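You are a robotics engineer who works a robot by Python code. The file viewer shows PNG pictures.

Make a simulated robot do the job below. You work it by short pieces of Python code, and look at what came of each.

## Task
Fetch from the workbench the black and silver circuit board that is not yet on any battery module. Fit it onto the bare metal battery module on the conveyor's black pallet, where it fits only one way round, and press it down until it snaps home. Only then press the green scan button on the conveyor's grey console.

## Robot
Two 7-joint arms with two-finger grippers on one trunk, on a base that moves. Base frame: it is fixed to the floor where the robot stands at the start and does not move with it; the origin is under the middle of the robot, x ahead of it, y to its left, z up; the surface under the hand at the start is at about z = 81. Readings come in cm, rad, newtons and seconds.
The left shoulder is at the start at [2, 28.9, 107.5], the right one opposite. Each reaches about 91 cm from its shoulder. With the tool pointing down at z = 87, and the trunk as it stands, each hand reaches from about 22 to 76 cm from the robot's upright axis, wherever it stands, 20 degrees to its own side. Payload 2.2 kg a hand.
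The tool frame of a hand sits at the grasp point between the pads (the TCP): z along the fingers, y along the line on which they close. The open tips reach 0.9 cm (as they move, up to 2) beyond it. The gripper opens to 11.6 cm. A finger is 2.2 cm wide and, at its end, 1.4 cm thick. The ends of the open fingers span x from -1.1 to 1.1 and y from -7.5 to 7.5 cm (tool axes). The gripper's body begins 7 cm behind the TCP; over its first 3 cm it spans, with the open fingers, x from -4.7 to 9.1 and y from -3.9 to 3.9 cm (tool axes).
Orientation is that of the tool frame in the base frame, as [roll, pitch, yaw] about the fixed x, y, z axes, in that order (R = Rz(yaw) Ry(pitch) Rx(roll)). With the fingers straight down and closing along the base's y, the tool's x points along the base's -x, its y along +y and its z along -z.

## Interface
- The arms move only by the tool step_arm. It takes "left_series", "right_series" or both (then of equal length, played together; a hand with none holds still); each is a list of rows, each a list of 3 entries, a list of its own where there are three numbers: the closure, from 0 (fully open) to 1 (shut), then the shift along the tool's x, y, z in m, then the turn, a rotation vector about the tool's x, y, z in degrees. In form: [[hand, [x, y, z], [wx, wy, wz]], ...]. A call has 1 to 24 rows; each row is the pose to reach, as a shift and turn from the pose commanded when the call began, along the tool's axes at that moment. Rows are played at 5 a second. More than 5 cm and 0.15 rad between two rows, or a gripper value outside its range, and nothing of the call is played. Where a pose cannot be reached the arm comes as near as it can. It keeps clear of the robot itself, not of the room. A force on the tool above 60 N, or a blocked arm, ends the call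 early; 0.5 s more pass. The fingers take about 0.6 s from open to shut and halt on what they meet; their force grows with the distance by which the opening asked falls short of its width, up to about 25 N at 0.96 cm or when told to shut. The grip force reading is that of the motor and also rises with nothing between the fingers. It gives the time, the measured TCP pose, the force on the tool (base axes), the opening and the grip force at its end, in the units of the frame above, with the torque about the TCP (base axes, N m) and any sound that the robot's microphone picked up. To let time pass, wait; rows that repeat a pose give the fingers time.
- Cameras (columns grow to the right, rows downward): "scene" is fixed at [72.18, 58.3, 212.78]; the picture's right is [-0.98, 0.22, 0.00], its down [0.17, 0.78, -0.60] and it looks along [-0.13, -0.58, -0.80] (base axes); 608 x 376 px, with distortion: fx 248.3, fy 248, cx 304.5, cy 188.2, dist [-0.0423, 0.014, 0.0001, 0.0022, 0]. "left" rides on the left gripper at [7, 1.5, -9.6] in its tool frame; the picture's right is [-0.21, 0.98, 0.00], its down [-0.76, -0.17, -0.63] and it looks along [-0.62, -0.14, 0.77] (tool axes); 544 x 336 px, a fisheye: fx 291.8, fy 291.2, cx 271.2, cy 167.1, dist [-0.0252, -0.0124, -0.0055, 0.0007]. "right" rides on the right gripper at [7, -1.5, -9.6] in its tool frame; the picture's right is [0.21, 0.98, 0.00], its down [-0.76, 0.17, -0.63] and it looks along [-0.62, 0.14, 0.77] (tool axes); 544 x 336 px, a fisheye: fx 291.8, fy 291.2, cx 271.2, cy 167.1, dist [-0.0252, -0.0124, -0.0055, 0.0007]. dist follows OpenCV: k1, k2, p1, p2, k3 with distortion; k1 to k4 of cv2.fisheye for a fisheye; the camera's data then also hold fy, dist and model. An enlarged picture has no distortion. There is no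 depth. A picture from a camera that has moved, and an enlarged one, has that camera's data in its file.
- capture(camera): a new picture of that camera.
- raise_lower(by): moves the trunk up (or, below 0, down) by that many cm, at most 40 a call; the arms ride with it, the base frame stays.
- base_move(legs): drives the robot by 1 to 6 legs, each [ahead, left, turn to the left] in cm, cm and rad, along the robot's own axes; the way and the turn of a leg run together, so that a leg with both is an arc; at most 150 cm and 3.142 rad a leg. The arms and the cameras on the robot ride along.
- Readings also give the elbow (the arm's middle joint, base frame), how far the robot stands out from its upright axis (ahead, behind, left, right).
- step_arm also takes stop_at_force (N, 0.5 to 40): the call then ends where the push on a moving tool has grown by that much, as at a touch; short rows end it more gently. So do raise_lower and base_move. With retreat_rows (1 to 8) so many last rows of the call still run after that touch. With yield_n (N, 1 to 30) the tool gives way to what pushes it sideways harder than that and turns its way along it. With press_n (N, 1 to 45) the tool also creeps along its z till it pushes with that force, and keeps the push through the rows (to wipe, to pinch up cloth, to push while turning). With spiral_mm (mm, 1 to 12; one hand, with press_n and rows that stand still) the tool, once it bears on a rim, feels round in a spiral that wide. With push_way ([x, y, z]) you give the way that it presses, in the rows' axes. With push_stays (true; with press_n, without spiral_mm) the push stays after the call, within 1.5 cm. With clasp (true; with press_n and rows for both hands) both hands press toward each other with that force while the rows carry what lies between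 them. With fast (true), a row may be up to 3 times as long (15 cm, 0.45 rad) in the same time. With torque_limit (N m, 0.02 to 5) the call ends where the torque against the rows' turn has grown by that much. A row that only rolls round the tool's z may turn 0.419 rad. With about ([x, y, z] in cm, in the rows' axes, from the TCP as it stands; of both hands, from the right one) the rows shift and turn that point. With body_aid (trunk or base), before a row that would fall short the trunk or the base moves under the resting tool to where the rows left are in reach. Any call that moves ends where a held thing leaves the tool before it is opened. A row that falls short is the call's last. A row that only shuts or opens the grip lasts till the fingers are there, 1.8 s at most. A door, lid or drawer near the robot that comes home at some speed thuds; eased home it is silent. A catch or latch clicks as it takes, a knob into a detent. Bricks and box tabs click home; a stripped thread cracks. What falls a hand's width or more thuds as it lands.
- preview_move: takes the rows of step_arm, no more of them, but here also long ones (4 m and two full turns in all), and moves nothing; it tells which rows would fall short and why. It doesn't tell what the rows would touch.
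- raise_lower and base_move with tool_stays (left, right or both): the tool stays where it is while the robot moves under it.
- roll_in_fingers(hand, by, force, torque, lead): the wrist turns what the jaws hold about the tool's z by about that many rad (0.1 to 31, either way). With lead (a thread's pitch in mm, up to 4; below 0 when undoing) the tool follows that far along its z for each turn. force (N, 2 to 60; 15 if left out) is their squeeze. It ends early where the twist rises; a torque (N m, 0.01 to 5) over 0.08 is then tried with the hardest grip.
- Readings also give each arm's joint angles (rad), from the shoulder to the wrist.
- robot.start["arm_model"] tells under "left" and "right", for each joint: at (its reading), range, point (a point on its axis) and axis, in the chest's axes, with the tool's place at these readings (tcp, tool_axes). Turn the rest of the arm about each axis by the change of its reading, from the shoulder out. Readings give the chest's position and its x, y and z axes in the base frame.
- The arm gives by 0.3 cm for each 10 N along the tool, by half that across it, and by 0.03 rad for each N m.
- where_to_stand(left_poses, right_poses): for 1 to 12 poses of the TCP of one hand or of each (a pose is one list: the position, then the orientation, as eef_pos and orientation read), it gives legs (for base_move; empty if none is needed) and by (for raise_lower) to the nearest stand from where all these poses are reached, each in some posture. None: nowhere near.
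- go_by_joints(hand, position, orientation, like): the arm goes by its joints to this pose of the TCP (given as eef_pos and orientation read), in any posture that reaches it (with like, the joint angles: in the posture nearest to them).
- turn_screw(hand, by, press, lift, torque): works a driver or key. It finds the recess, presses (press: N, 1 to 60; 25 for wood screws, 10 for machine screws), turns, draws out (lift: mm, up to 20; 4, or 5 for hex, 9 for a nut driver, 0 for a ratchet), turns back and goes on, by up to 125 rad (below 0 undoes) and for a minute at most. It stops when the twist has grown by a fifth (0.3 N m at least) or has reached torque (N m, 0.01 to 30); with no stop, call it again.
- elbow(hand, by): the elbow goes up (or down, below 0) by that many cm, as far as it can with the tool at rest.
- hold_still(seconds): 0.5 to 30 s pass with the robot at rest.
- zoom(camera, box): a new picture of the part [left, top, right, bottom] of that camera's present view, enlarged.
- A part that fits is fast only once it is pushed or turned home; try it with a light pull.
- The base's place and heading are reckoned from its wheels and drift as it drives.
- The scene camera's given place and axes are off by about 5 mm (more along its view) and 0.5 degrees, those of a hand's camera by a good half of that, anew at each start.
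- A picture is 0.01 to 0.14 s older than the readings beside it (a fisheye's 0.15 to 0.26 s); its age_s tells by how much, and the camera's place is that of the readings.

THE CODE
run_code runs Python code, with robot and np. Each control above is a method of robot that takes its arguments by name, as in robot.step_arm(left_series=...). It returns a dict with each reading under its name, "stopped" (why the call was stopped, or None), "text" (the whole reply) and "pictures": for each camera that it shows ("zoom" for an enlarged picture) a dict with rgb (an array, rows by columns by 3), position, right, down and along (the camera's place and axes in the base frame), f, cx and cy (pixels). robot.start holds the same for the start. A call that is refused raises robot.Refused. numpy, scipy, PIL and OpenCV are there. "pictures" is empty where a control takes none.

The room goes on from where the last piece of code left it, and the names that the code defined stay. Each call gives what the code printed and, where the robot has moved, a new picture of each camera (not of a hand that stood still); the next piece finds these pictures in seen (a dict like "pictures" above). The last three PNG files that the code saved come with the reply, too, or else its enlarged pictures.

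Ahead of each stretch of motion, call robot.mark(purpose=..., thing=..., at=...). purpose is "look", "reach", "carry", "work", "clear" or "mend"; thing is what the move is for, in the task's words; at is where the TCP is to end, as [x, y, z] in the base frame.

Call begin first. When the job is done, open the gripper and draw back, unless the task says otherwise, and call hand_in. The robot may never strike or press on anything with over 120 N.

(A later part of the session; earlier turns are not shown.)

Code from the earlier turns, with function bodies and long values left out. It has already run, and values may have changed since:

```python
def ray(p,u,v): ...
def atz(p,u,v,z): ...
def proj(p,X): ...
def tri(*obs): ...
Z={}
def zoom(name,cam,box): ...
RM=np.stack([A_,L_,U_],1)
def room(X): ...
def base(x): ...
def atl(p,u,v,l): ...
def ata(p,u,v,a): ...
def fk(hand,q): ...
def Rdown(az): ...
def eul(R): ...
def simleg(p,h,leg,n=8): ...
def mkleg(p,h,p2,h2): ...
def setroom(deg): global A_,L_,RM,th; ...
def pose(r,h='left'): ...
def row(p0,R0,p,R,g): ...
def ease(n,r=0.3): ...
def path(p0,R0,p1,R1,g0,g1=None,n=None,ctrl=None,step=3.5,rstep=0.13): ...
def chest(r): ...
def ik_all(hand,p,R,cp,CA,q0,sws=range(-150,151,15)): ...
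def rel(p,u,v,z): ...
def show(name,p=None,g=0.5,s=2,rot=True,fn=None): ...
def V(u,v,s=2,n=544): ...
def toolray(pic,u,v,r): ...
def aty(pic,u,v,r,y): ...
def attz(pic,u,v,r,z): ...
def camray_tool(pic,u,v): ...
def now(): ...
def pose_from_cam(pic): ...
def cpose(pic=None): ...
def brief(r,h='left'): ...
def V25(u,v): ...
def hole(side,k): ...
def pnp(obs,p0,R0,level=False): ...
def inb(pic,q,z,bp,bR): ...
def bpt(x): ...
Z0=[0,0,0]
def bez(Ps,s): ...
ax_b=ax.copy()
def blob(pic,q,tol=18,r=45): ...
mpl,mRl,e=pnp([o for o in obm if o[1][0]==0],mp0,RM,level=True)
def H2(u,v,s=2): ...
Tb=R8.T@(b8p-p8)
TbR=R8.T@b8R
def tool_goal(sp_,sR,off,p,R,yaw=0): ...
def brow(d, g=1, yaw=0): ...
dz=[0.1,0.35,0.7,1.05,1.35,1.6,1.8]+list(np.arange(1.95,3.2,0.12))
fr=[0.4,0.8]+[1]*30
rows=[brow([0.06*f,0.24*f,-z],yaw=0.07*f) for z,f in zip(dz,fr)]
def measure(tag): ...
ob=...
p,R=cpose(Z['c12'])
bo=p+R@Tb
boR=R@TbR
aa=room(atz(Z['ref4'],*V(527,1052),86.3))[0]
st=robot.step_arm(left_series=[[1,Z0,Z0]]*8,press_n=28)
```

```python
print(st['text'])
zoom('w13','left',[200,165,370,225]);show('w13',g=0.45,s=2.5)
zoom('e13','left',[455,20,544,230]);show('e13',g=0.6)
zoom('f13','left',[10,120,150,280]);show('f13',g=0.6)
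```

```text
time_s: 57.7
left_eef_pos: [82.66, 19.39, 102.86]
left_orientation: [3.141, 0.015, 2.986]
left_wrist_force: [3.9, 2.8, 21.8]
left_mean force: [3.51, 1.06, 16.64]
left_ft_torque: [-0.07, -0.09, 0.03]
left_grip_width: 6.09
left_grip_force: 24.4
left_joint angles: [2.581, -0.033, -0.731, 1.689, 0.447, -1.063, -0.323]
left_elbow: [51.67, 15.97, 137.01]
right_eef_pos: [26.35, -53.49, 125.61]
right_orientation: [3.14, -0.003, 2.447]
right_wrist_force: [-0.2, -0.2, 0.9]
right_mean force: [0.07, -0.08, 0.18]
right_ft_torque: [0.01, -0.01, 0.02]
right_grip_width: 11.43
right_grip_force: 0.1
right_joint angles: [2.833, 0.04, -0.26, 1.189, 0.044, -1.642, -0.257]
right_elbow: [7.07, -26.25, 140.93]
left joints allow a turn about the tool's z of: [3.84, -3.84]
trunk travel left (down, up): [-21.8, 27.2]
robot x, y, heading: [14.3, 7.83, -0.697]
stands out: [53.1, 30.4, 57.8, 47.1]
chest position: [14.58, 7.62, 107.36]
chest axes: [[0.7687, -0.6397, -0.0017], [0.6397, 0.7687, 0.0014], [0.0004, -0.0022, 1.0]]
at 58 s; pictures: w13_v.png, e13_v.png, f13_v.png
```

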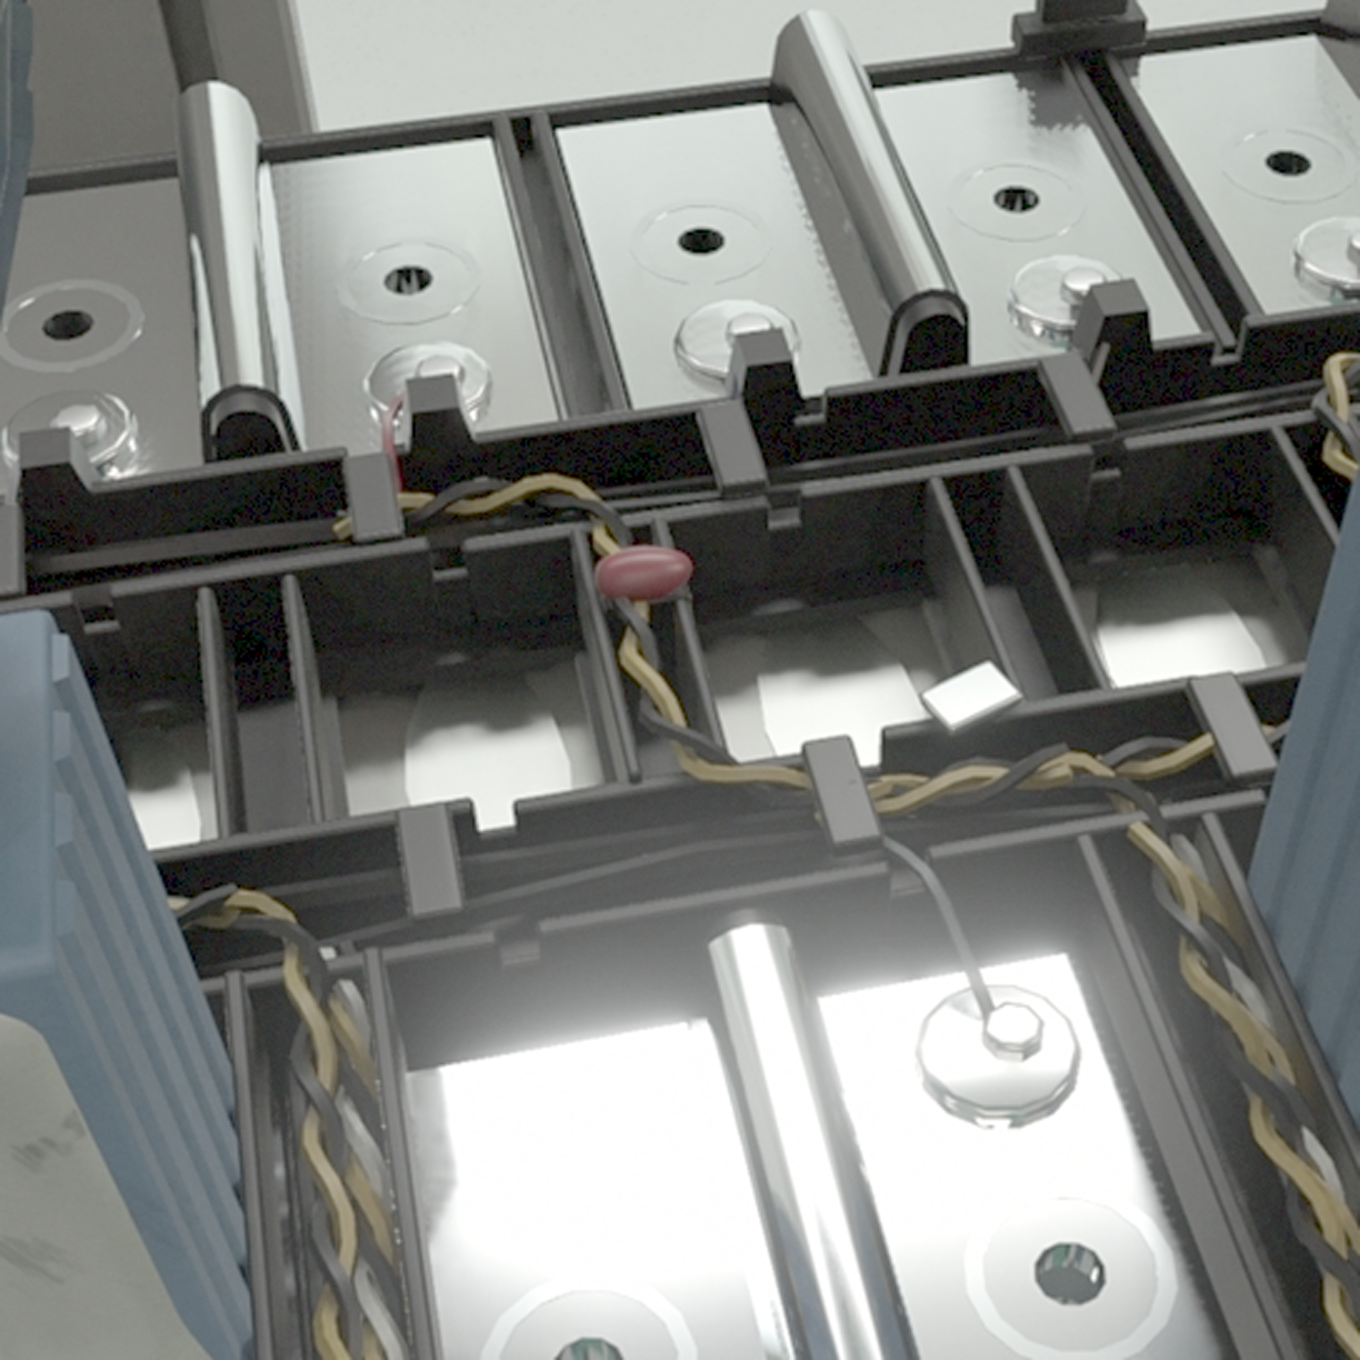

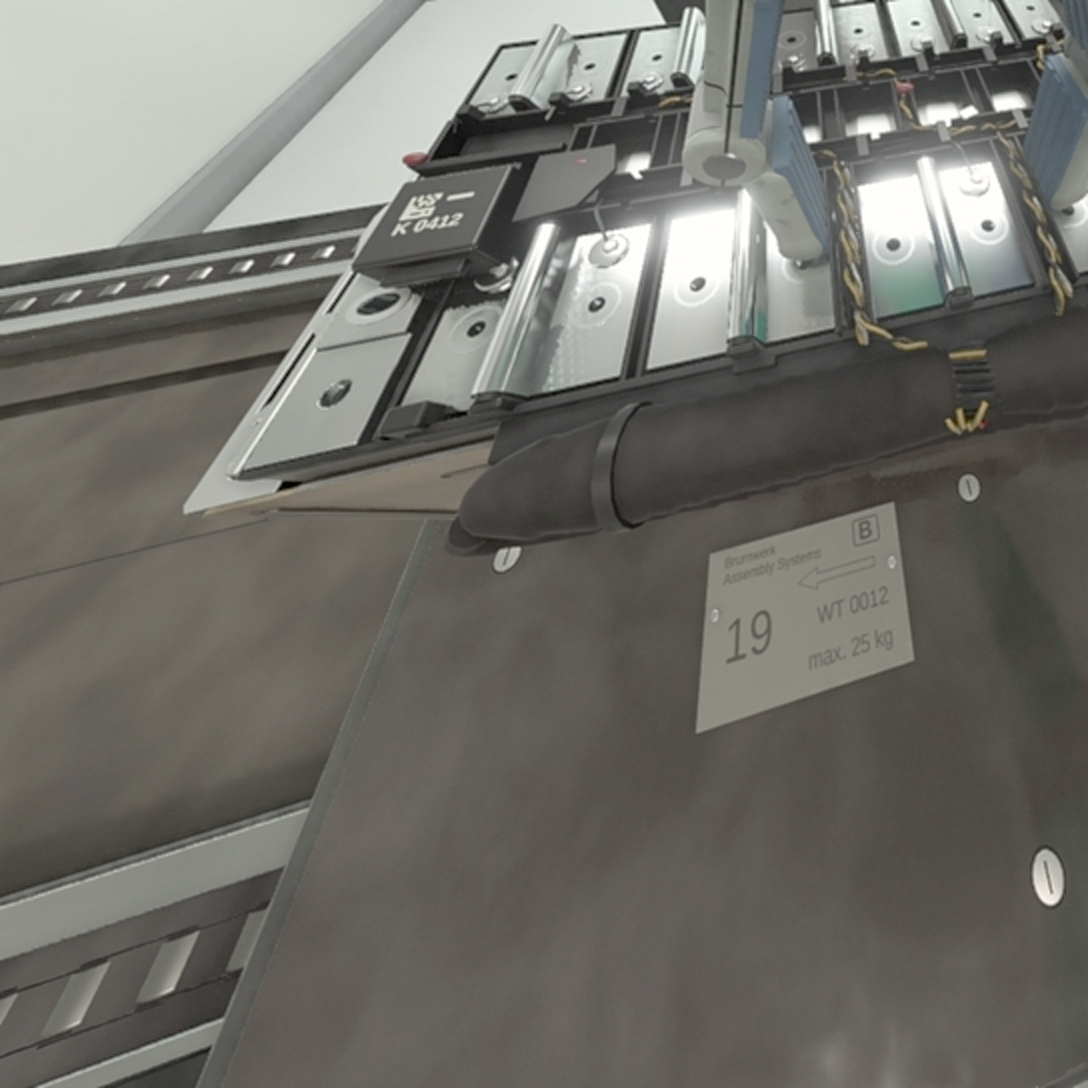

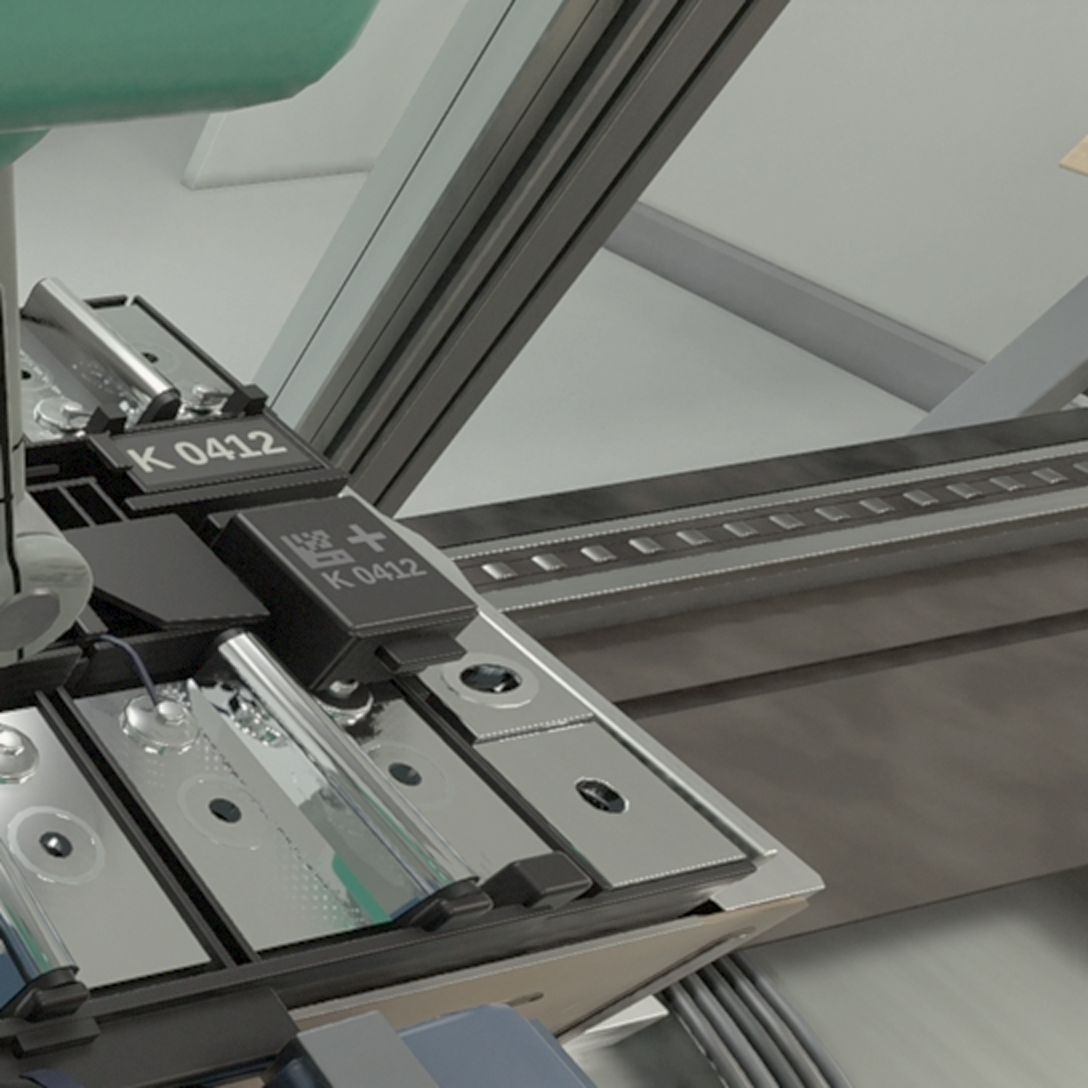

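```python
st=robot.hold_still(seconds=0.5);brief(st)
zoom('d14','left',[10,70,110,170]);show('d14',g=0.6)
```

```text
t 58.2 stopped None
 pos [ 79.371  30.142 102.86 ] [3.141, 0.015, 2.986] F [3.4, 2.7, 21.2] T [-0.15, -0.15, 0.03] w 6.09 gf 25.1 q [2.581, -0.033, -0.731, 1.689, 0.447, -1.063, -0.323] elb [ 49.1  22.7 137. ]
  | left_mean force: [3.86, 2.51, 22.22]
  | right_mean force: [-0.23, -0.11, -0.27]
at 58 s; pictures: scene, d14_v.png
```

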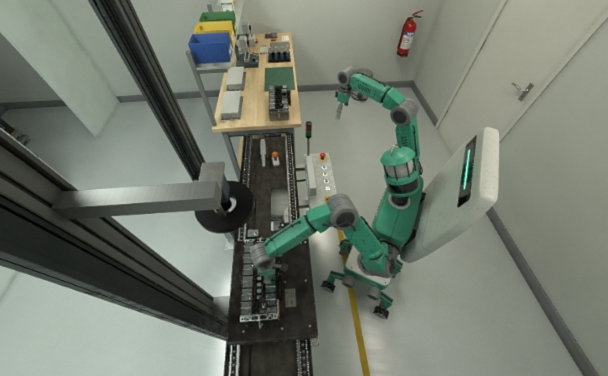

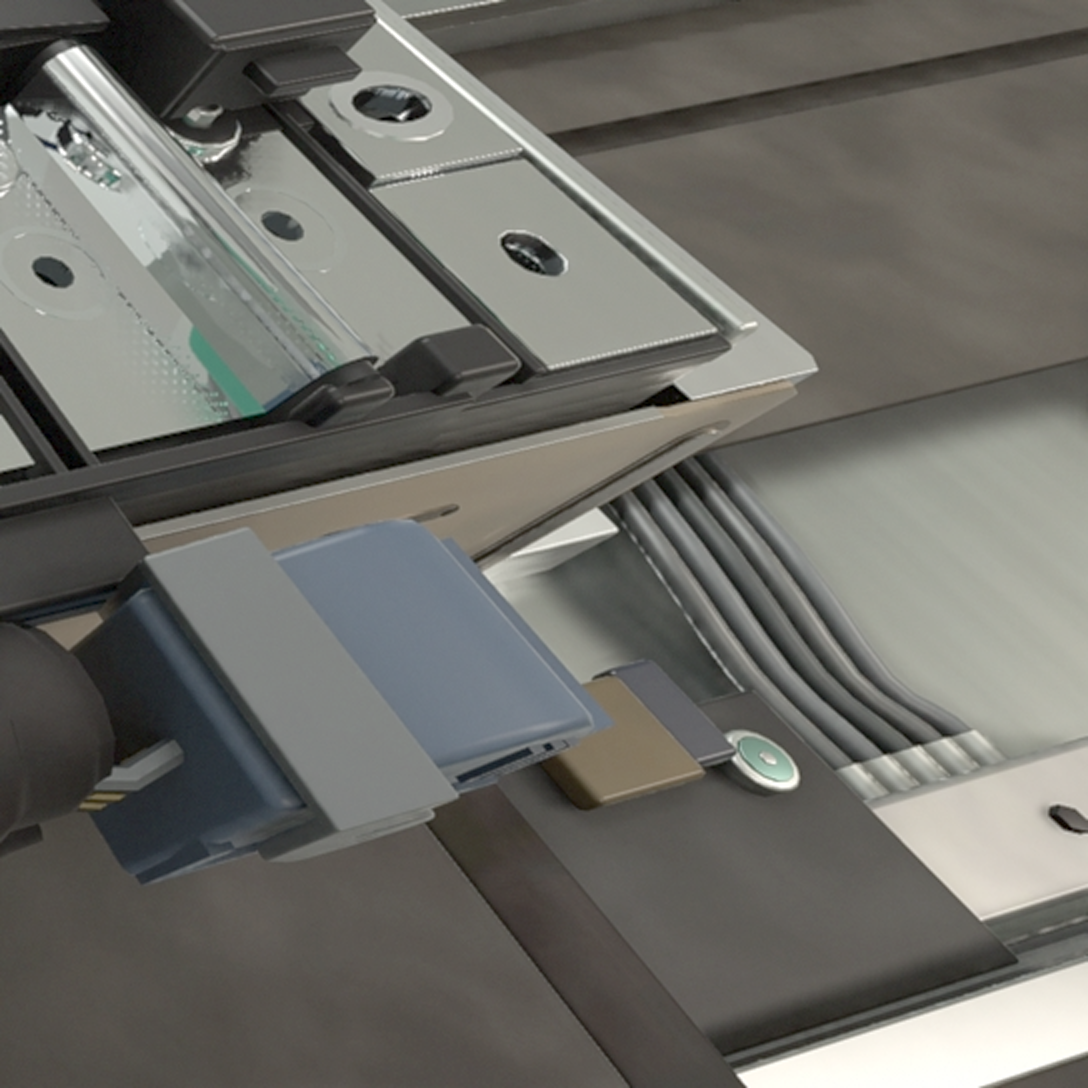

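```python
g=1-6.7/11.45
robot.mark(purpose='reach',thing='middle of the circuit board, to press it home',at=[float(v) for v in base([84.3,30.05,103.6])])
rows=[brow([0,0,0.3]),brow([0,0,0.62]),brow([0,0,0.62],g)]
rows+=[brow(d,g) for d in ([0,0,0.85],[0.05,0,1.3],[0.3,0,1.85],[1.0,0,2.25],[2.2,0,2.4],[3.5,0,2.45],[4.5,0,2.45],[5.0,0,2.4])]
st=robot.step_arm(left_series=rows);brief(st)
zoom('c15','left',[440,0,544,110]);show('c15',g=0.6)
zoom('d15','left',[0,20,120,170]);show('d15',g=0.6)
zoom('b15','left',[140,0,410,230]);show('b15',g=0.6,s=2.5)
p,R=cpose(Z['b15']);print('pose',room(p),np.degrees(eul(RM.T@R@TbR)))
```

```text
t 61.8 stopped None
 pos [ 84.15   29.932 103.83 ] [3.14, -0.004, 2.987] F [-0.1, 0.2, 0.7] T [0.01, 0.02, -0.03] w 6.61 gf 0.0 q [2.496, 0.04, -0.733, 1.463, 0.421, -1.182, -0.269] elb [ 52.3  23.3 134.7]
  | left joints allow a turn about the tool's z of: [3.665, -3.665]
pose [ 84.112  29.965 103.745] [ 0.12   0.142 -0.987]
at 62 s; pictures: scene, left, c15_v.png, d15_v.png, b15_v.png
```

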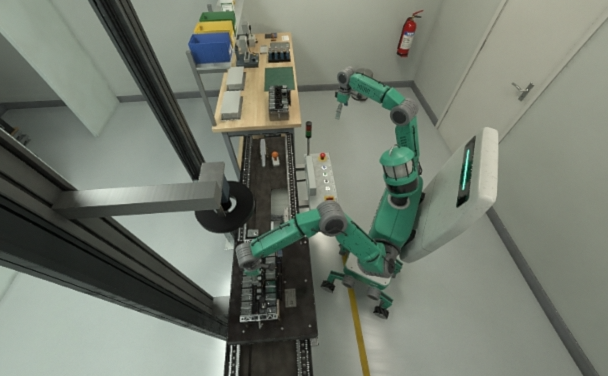

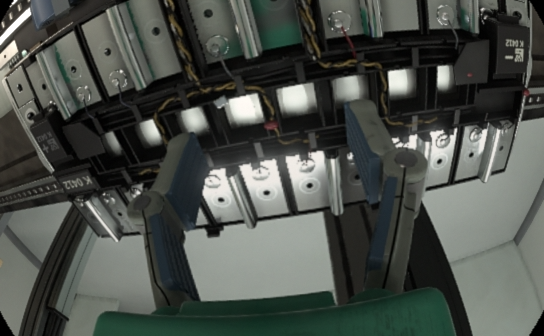

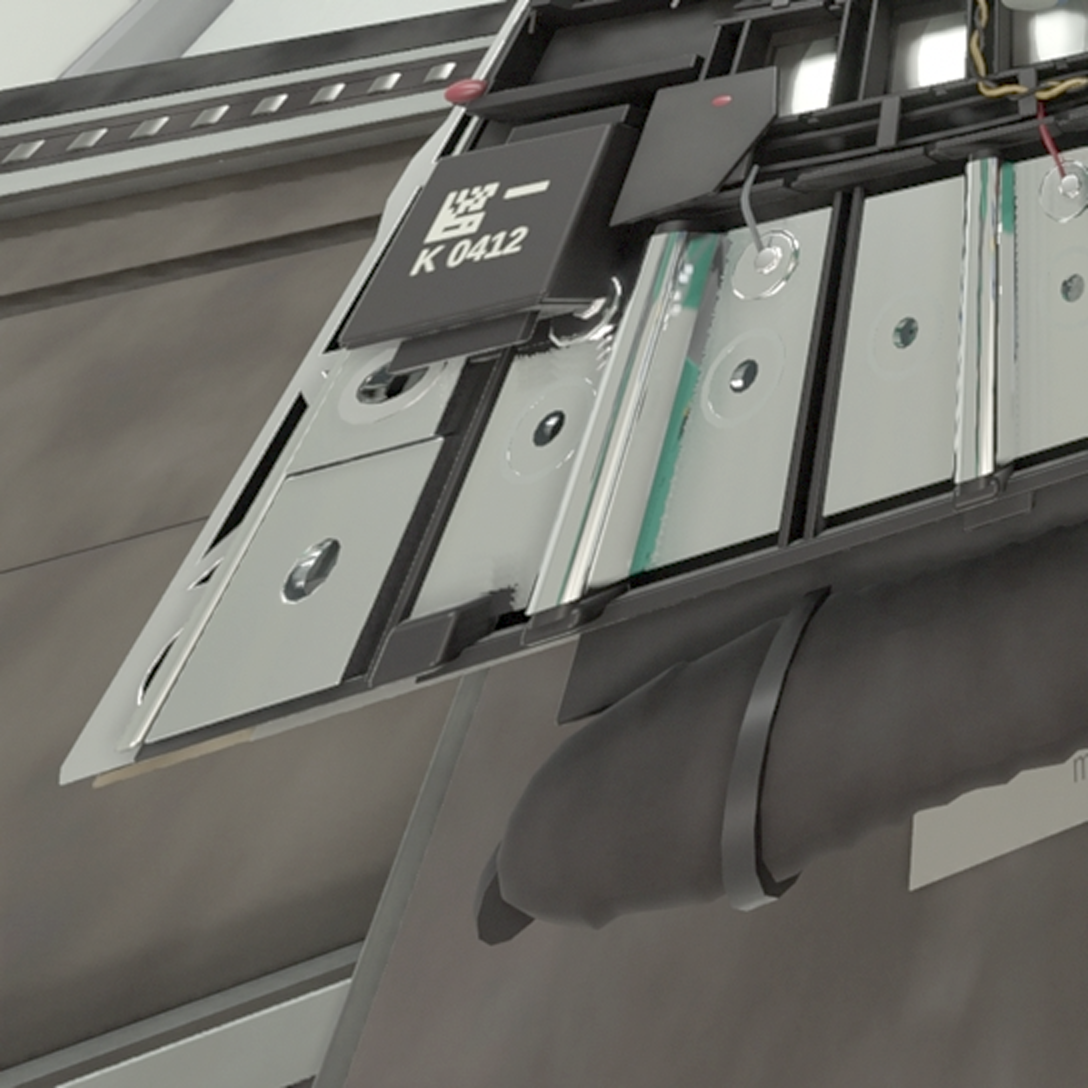

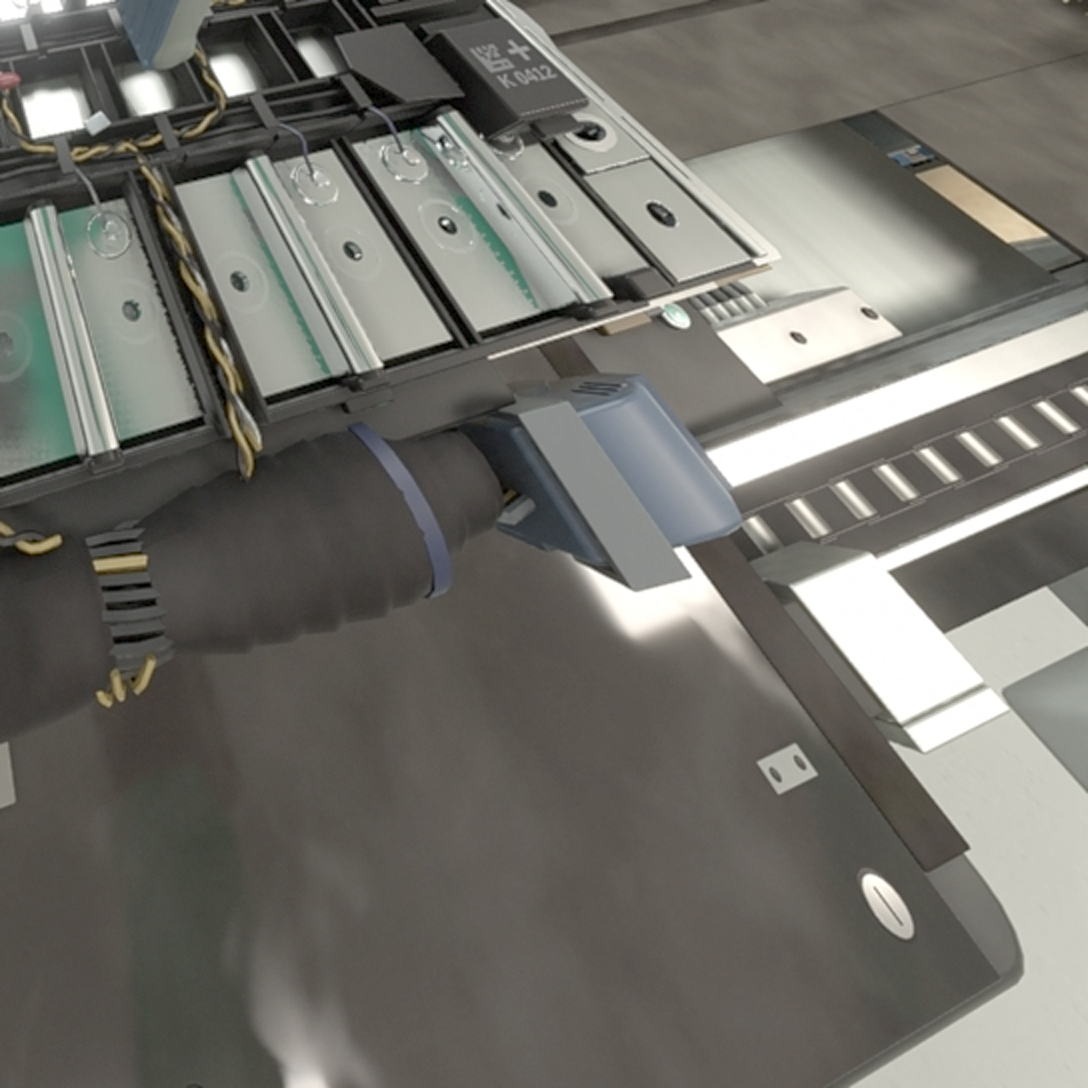

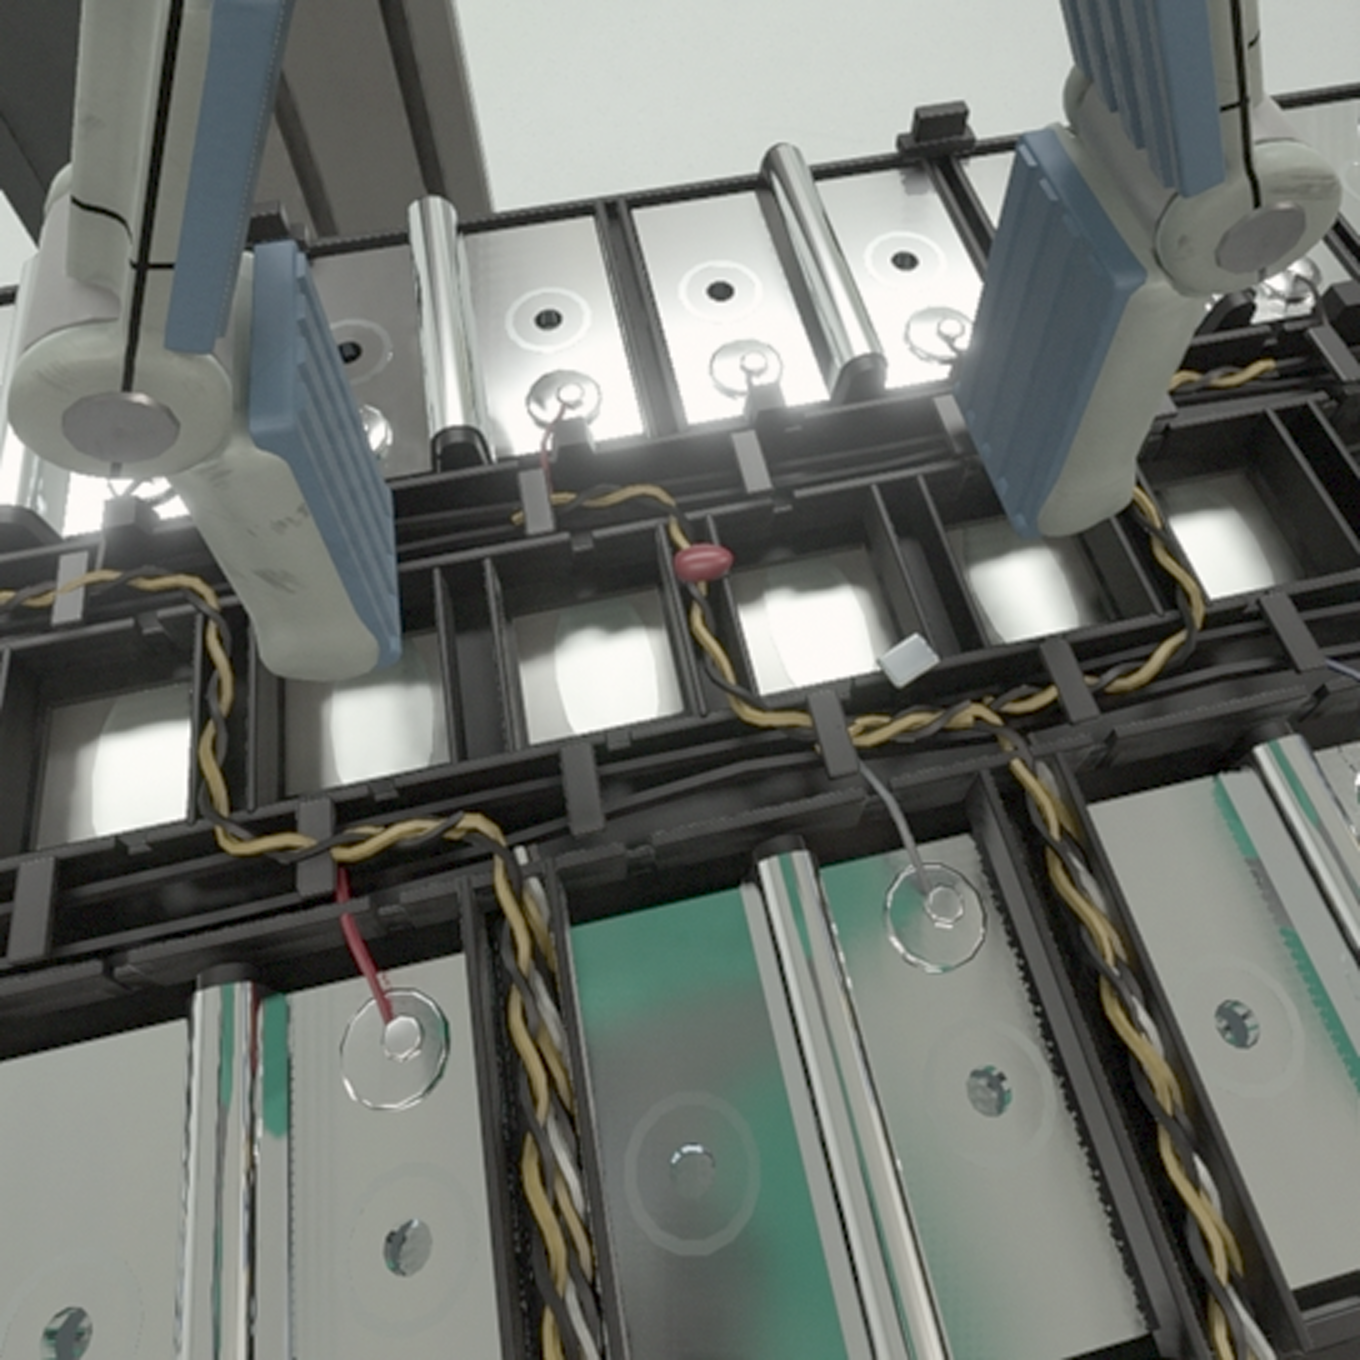

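```python
ob=[(Z['b15'],hole(s,k),V25(*q)) for s,k,q in [('n',9,(67,1335)),('n',8,(407,1247)),('n',7,(692,1172)),('n',6,(989,1091)),('n',5,(1237,1024)),('f',8,(349,351)),('f',7,(549,319)),('f',6,(720,291)),('f',5,(905,260))]]
ob+=[(Z['c15'],hole(s,k),V(*q)) for s,k,q in [('n',11,(549,428)),('n',10,(743,377)),('n',9,(905,333))]]+[(Z['d15'],hole(s,k),V(*q)) for s,k,q in [('n',2,(548,199)),('n',3,(447,225)),('n',4,(352,251))]]
bp,bR,e=pnp(ob,bo,boR);print(room(bp),np.degrees(eul(RM.T@bR)),e,'tcp in board',bR.T@(p-bp))
print('near edge z',(bp+bR@[-7.5,0,0])[2],'far edge z',(bp+bR@[7.5,0,0])[2])
for h in (0.3,0.5,0.7): print(h,'endplate',inb(Z['c15'],V(60,781),-h-.9,bp,bR)[:2],inb(Z['d15'],V(781,259),-h-.9,bp,bR)[:2])
p13,R13=cpose(Z['c13'])
for h in (0.3,0.5,0.7): print(h,'pressed',inb(Z['c13'],V(276,222),-h-.95,p13+R13@Tb,R13@TbR)[:2],inb(Z['d13'],V(817,370),-h-.95,p13+R13@Tb,R13@TbR)[:2])
```

```text
[ 83.413  29.943 101.06 ] [-0.074 -1.715 -1.103] 0.42496578009174607 tcp in board [0.778 0.033 2.663]
near edge z 100.83518282838219 far edge z 101.28414819717966
0.3 endplate [-7.542 17.952] [ -7.565 -17.861]
0.5 endplate [-7.566 18.192] [ -7.59  -18.144]
0.7 endplate [-7.59  18.432] [ -7.614 -18.427]
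0.3 pressed [-7.496 17.934] [ -7.568 -17.948]
0.5 pressed [-7.438 18.194] [ -7.511 -18.257]
0.7 pressed [-7.381 18.453] [ -7.455 -18.567]
at 62 s; pictures: none, as the robot has not moved
```

```python
P0=room(p)
tg=room(bp+bR@np.array([4.75,0.0,1.8]));print(P0,tg)
robot.mark(purpose='reach',thing='far side of the circuit board, to press it home',at=[float(v) for v in base(tg)])
pts=[(0.03,104.0),(0.15,104.25),(0.42,104.4),(0.72,104.35),(0.93,104.15),(1,103.75),(1,103.35),(1,103.1),(1,tg[2])]
rows=[row(p,R,base(np.r_[P0[:2]+(tg[:2]-P0[:2])*s,z]),R,g) for s,z in pts]
st=robot.step_arm(left_series=rows);brief(st)
if st['stopped'] is None and st['left_wrist_force'][2]<8:
    robot.mark(purpose='work',thing='press the circuit board until it snaps home',at=[float(v) for v in base(tg-[0,0,0.5])])
    st=robot.step_arm(left_series=[[g,Z0,Z0]]*10,press_n=30);brief(st)
zoom('b16','left',[100,0,460,230]);show('b16',g=0.6,s=2.5)
zoom('s16','scene',[232,280,292,325]);show('s16',g=0.6,rot=False)
p,R=cpose(Z['b16']);print('pose',room(p),np.degrees(eul(RM.T@R@TbR)))
```

```text
[ 84.112  29.965 103.745] [ 88.106  29.855 103.001]
t 64.0 stopped None
 pos [ 88.311  29.902 102.92 ] [3.14, -0.004, 2.987] F [-0.2, 0.4, 0.6] T [-0.01, -0.01, 0.01] w 6.61 gf 0.2 q [2.4, 0.113, -0.719, 1.276, 0.415, -1.239, -0.232] elb [ 55.5  24.2 132.4]
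  | left joints allow a turn about the tool's z of: [3.491, -3.491]
t 66.1 stopped None
 pos [ 88.221  29.82  102.6  ] [3.135, 0.006, 2.985] F [4.8, 0.1, 30.8] T [0.05, 0.17, 0.1] w 6.96 gf 7.6 q [2.389, 0.117, -0.712, 1.278, 0.417, -1.218, -0.23] elb [ 56.1  24.3 132. ]
  | left_mean force: [3.95, 0.31, 22.46]
  | right_mean force: [0.0, -0.04, -0.15]
  | left joints allow a turn about the tool's z of: [3.491, -3.665]
  | heard: snap
pose [ 88.209  29.777 102.536] [ 0.22  -0.541 -0.969]
at 66 s; pictures: scene, right, left, b16_v.png, s16_v.png
```

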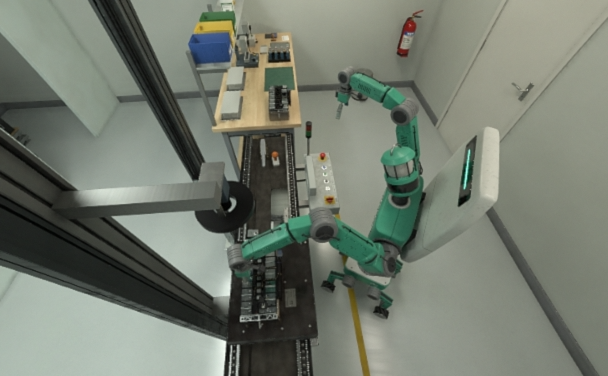

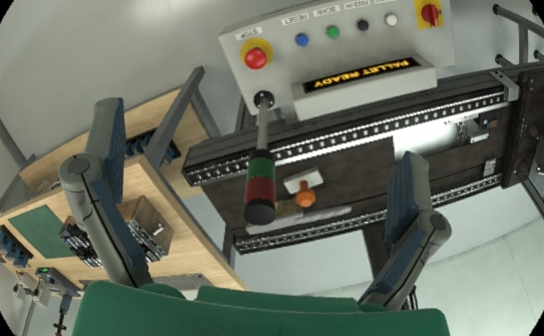

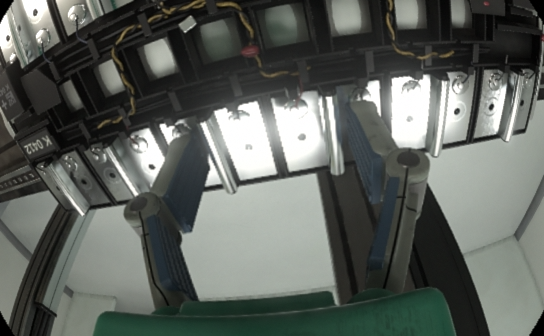

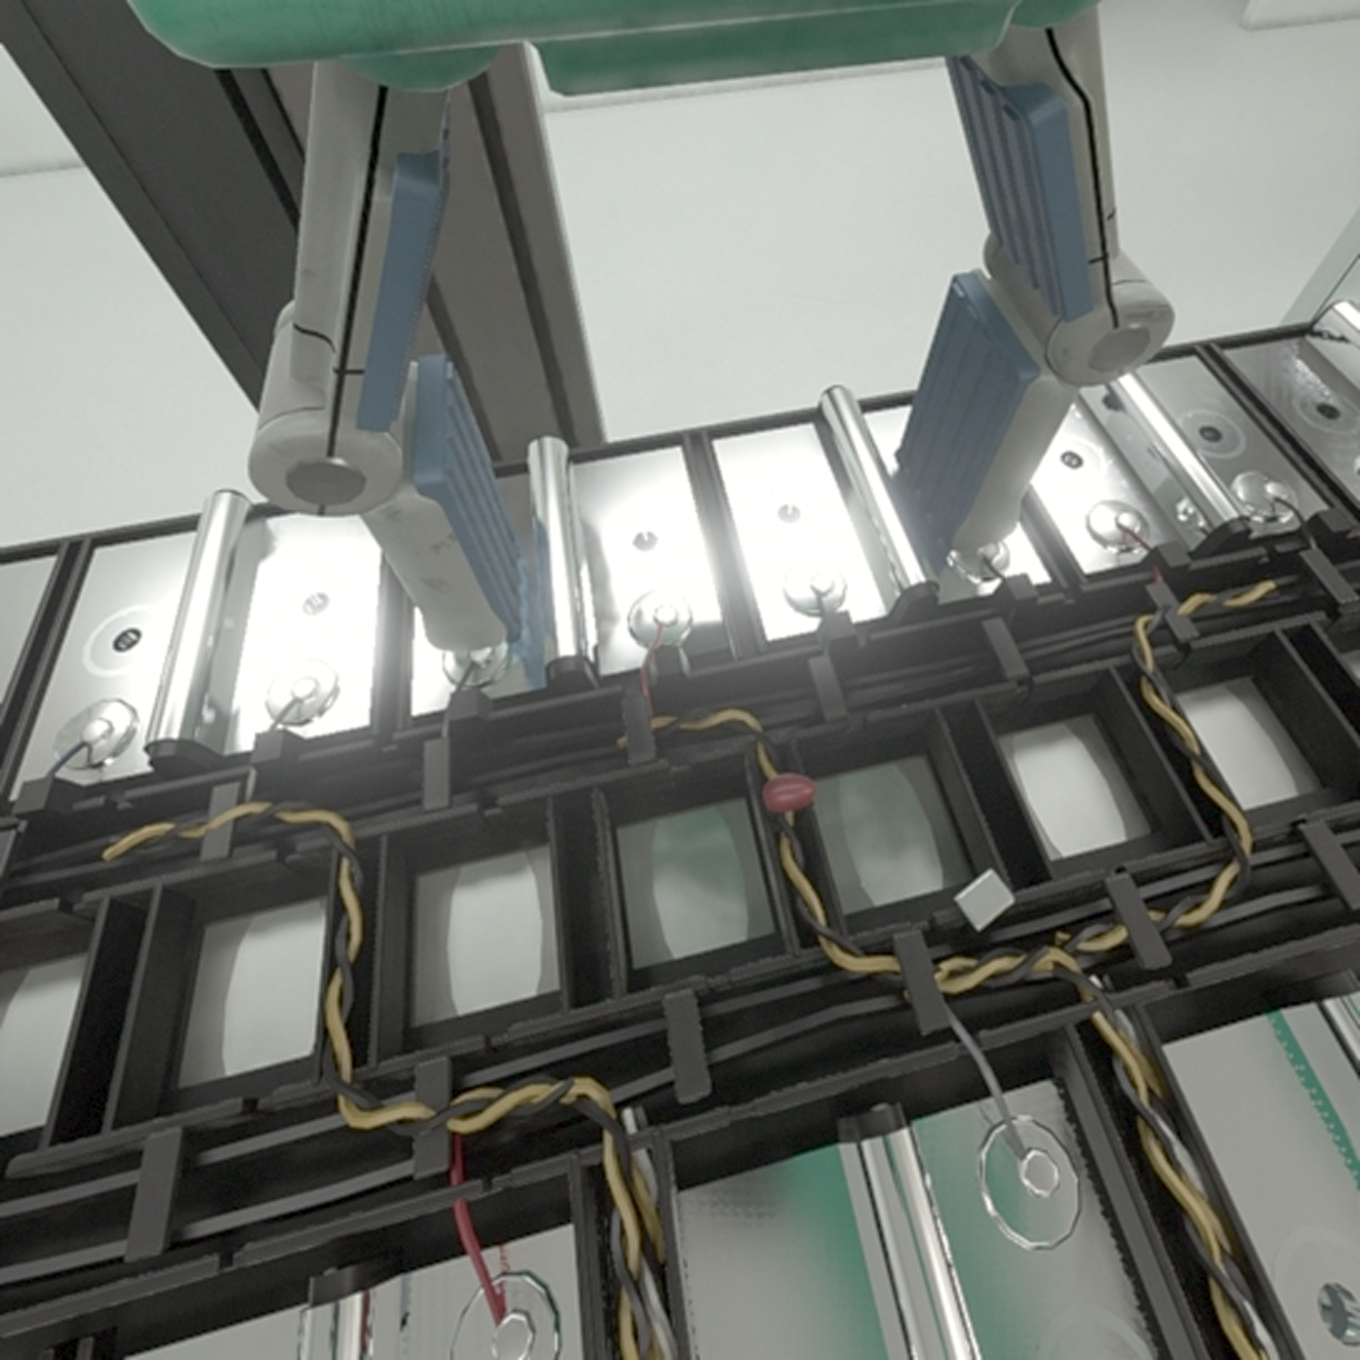

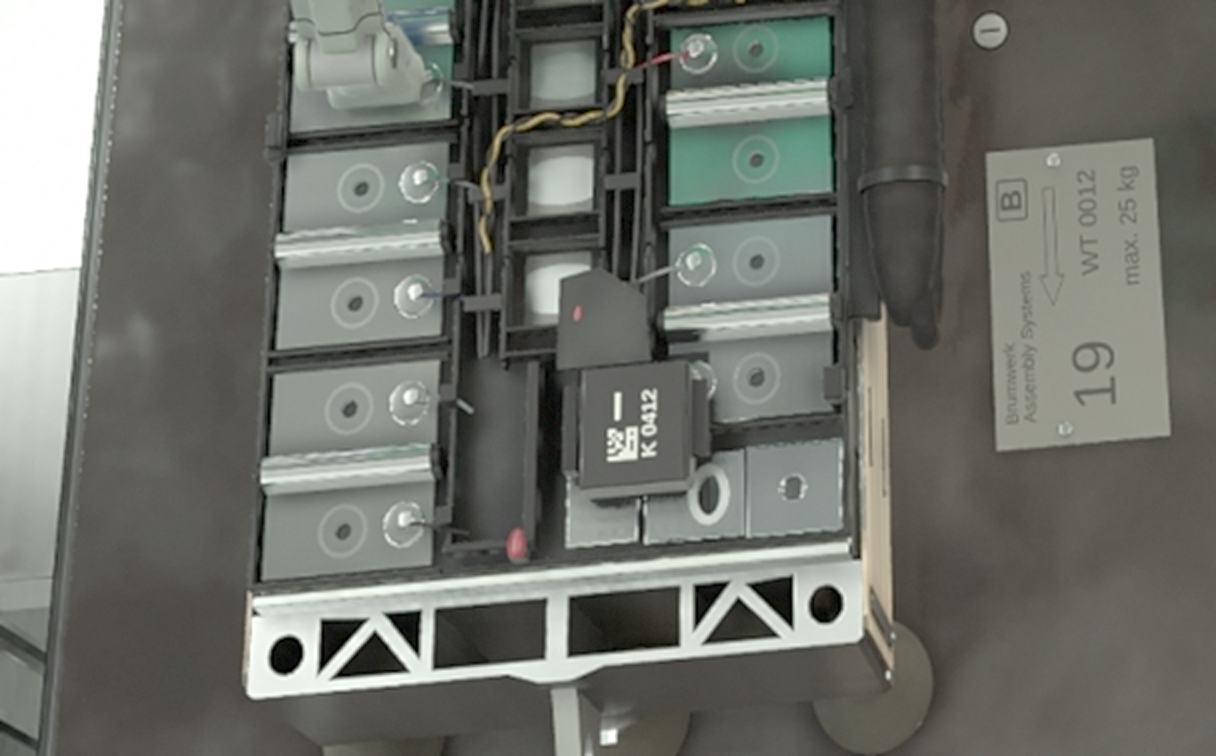

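```python
robot.mark(purpose='work',thing='check the snapped circuit board with a light pull',at=[float(v) for v in p])
st=robot.step_arm(left_series=[brow([0,0,z],g) for z in (0.3,0.8,1.2,1.35)]+[brow([0,0,1.35],1)]*2);brief(st)
f0=st['left_mean force'][2] if 'left_mean force' in st else st['left_wrist_force'][2]
pa=cpose()[0];print(room(pa),f0)
zoom('b17','left',[100,0,460,230])
if 5.3<st['left_grip_width']<6.4 and f0>-4:
    st=robot.step_arm(left_series=[brow([0,0,z],1) for z in np.arange(0.08,1.0,0.08)],stop_at_force=float(f0+5.5));brief(st)
zoom('b18','left',[100,0,460,230]);show('b18',g=0.6,s=2.5)
zoom('s18','scene',[232,280,292,325]);show('s18',g=0.6,rot=False)
p,R=cpose(Z['b18']);print('pose',room(p),np.degrees(eul(RM.T@R@TbR)))
```

```text
t 68.2 stopped None
 pos [ 88.133  29.798 102.74 ] [-3.141, 0.0, 2.984] F [-2.1, -1.6, 7.0] T [-0.03, 0.03, 0.02] w 5.91 gf 24.5 q [2.398, 0.119, -0.71, 1.279, 0.414, -1.227, -0.23] elb [ 56.   24.7 132.4]
  | left_mean force: [-2.27, -1.76, 7.94]
  | right_mean force: [0.03, 0.41, -0.28]
  | left joints allow a turn about the tool's z of: [3.491, -3.491]
[ 88.2    29.867 102.69 ] 7.94
t 70.9 stopped None
 pos [ 88.143  29.799 102.74 ] [-3.141, -0.002, 2.984] F [-0.3, -3.6, -7.6] T [0.11, -0.07, 0.05] w 5.91 gf 25.0 q [2.409, 0.113, -0.71, 1.292, 0.41, -1.223, -0.23] elb [ 55.6  24.2 132.6]
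  | left joints allow a turn about the tool's z of: [3.491, -3.491]
pose [ 88.197  29.867 102.691] [-0.03  -0.037 -0.977]
at 71 s; pictures: scene, right, left, b18_v.png, s18_v.png
```

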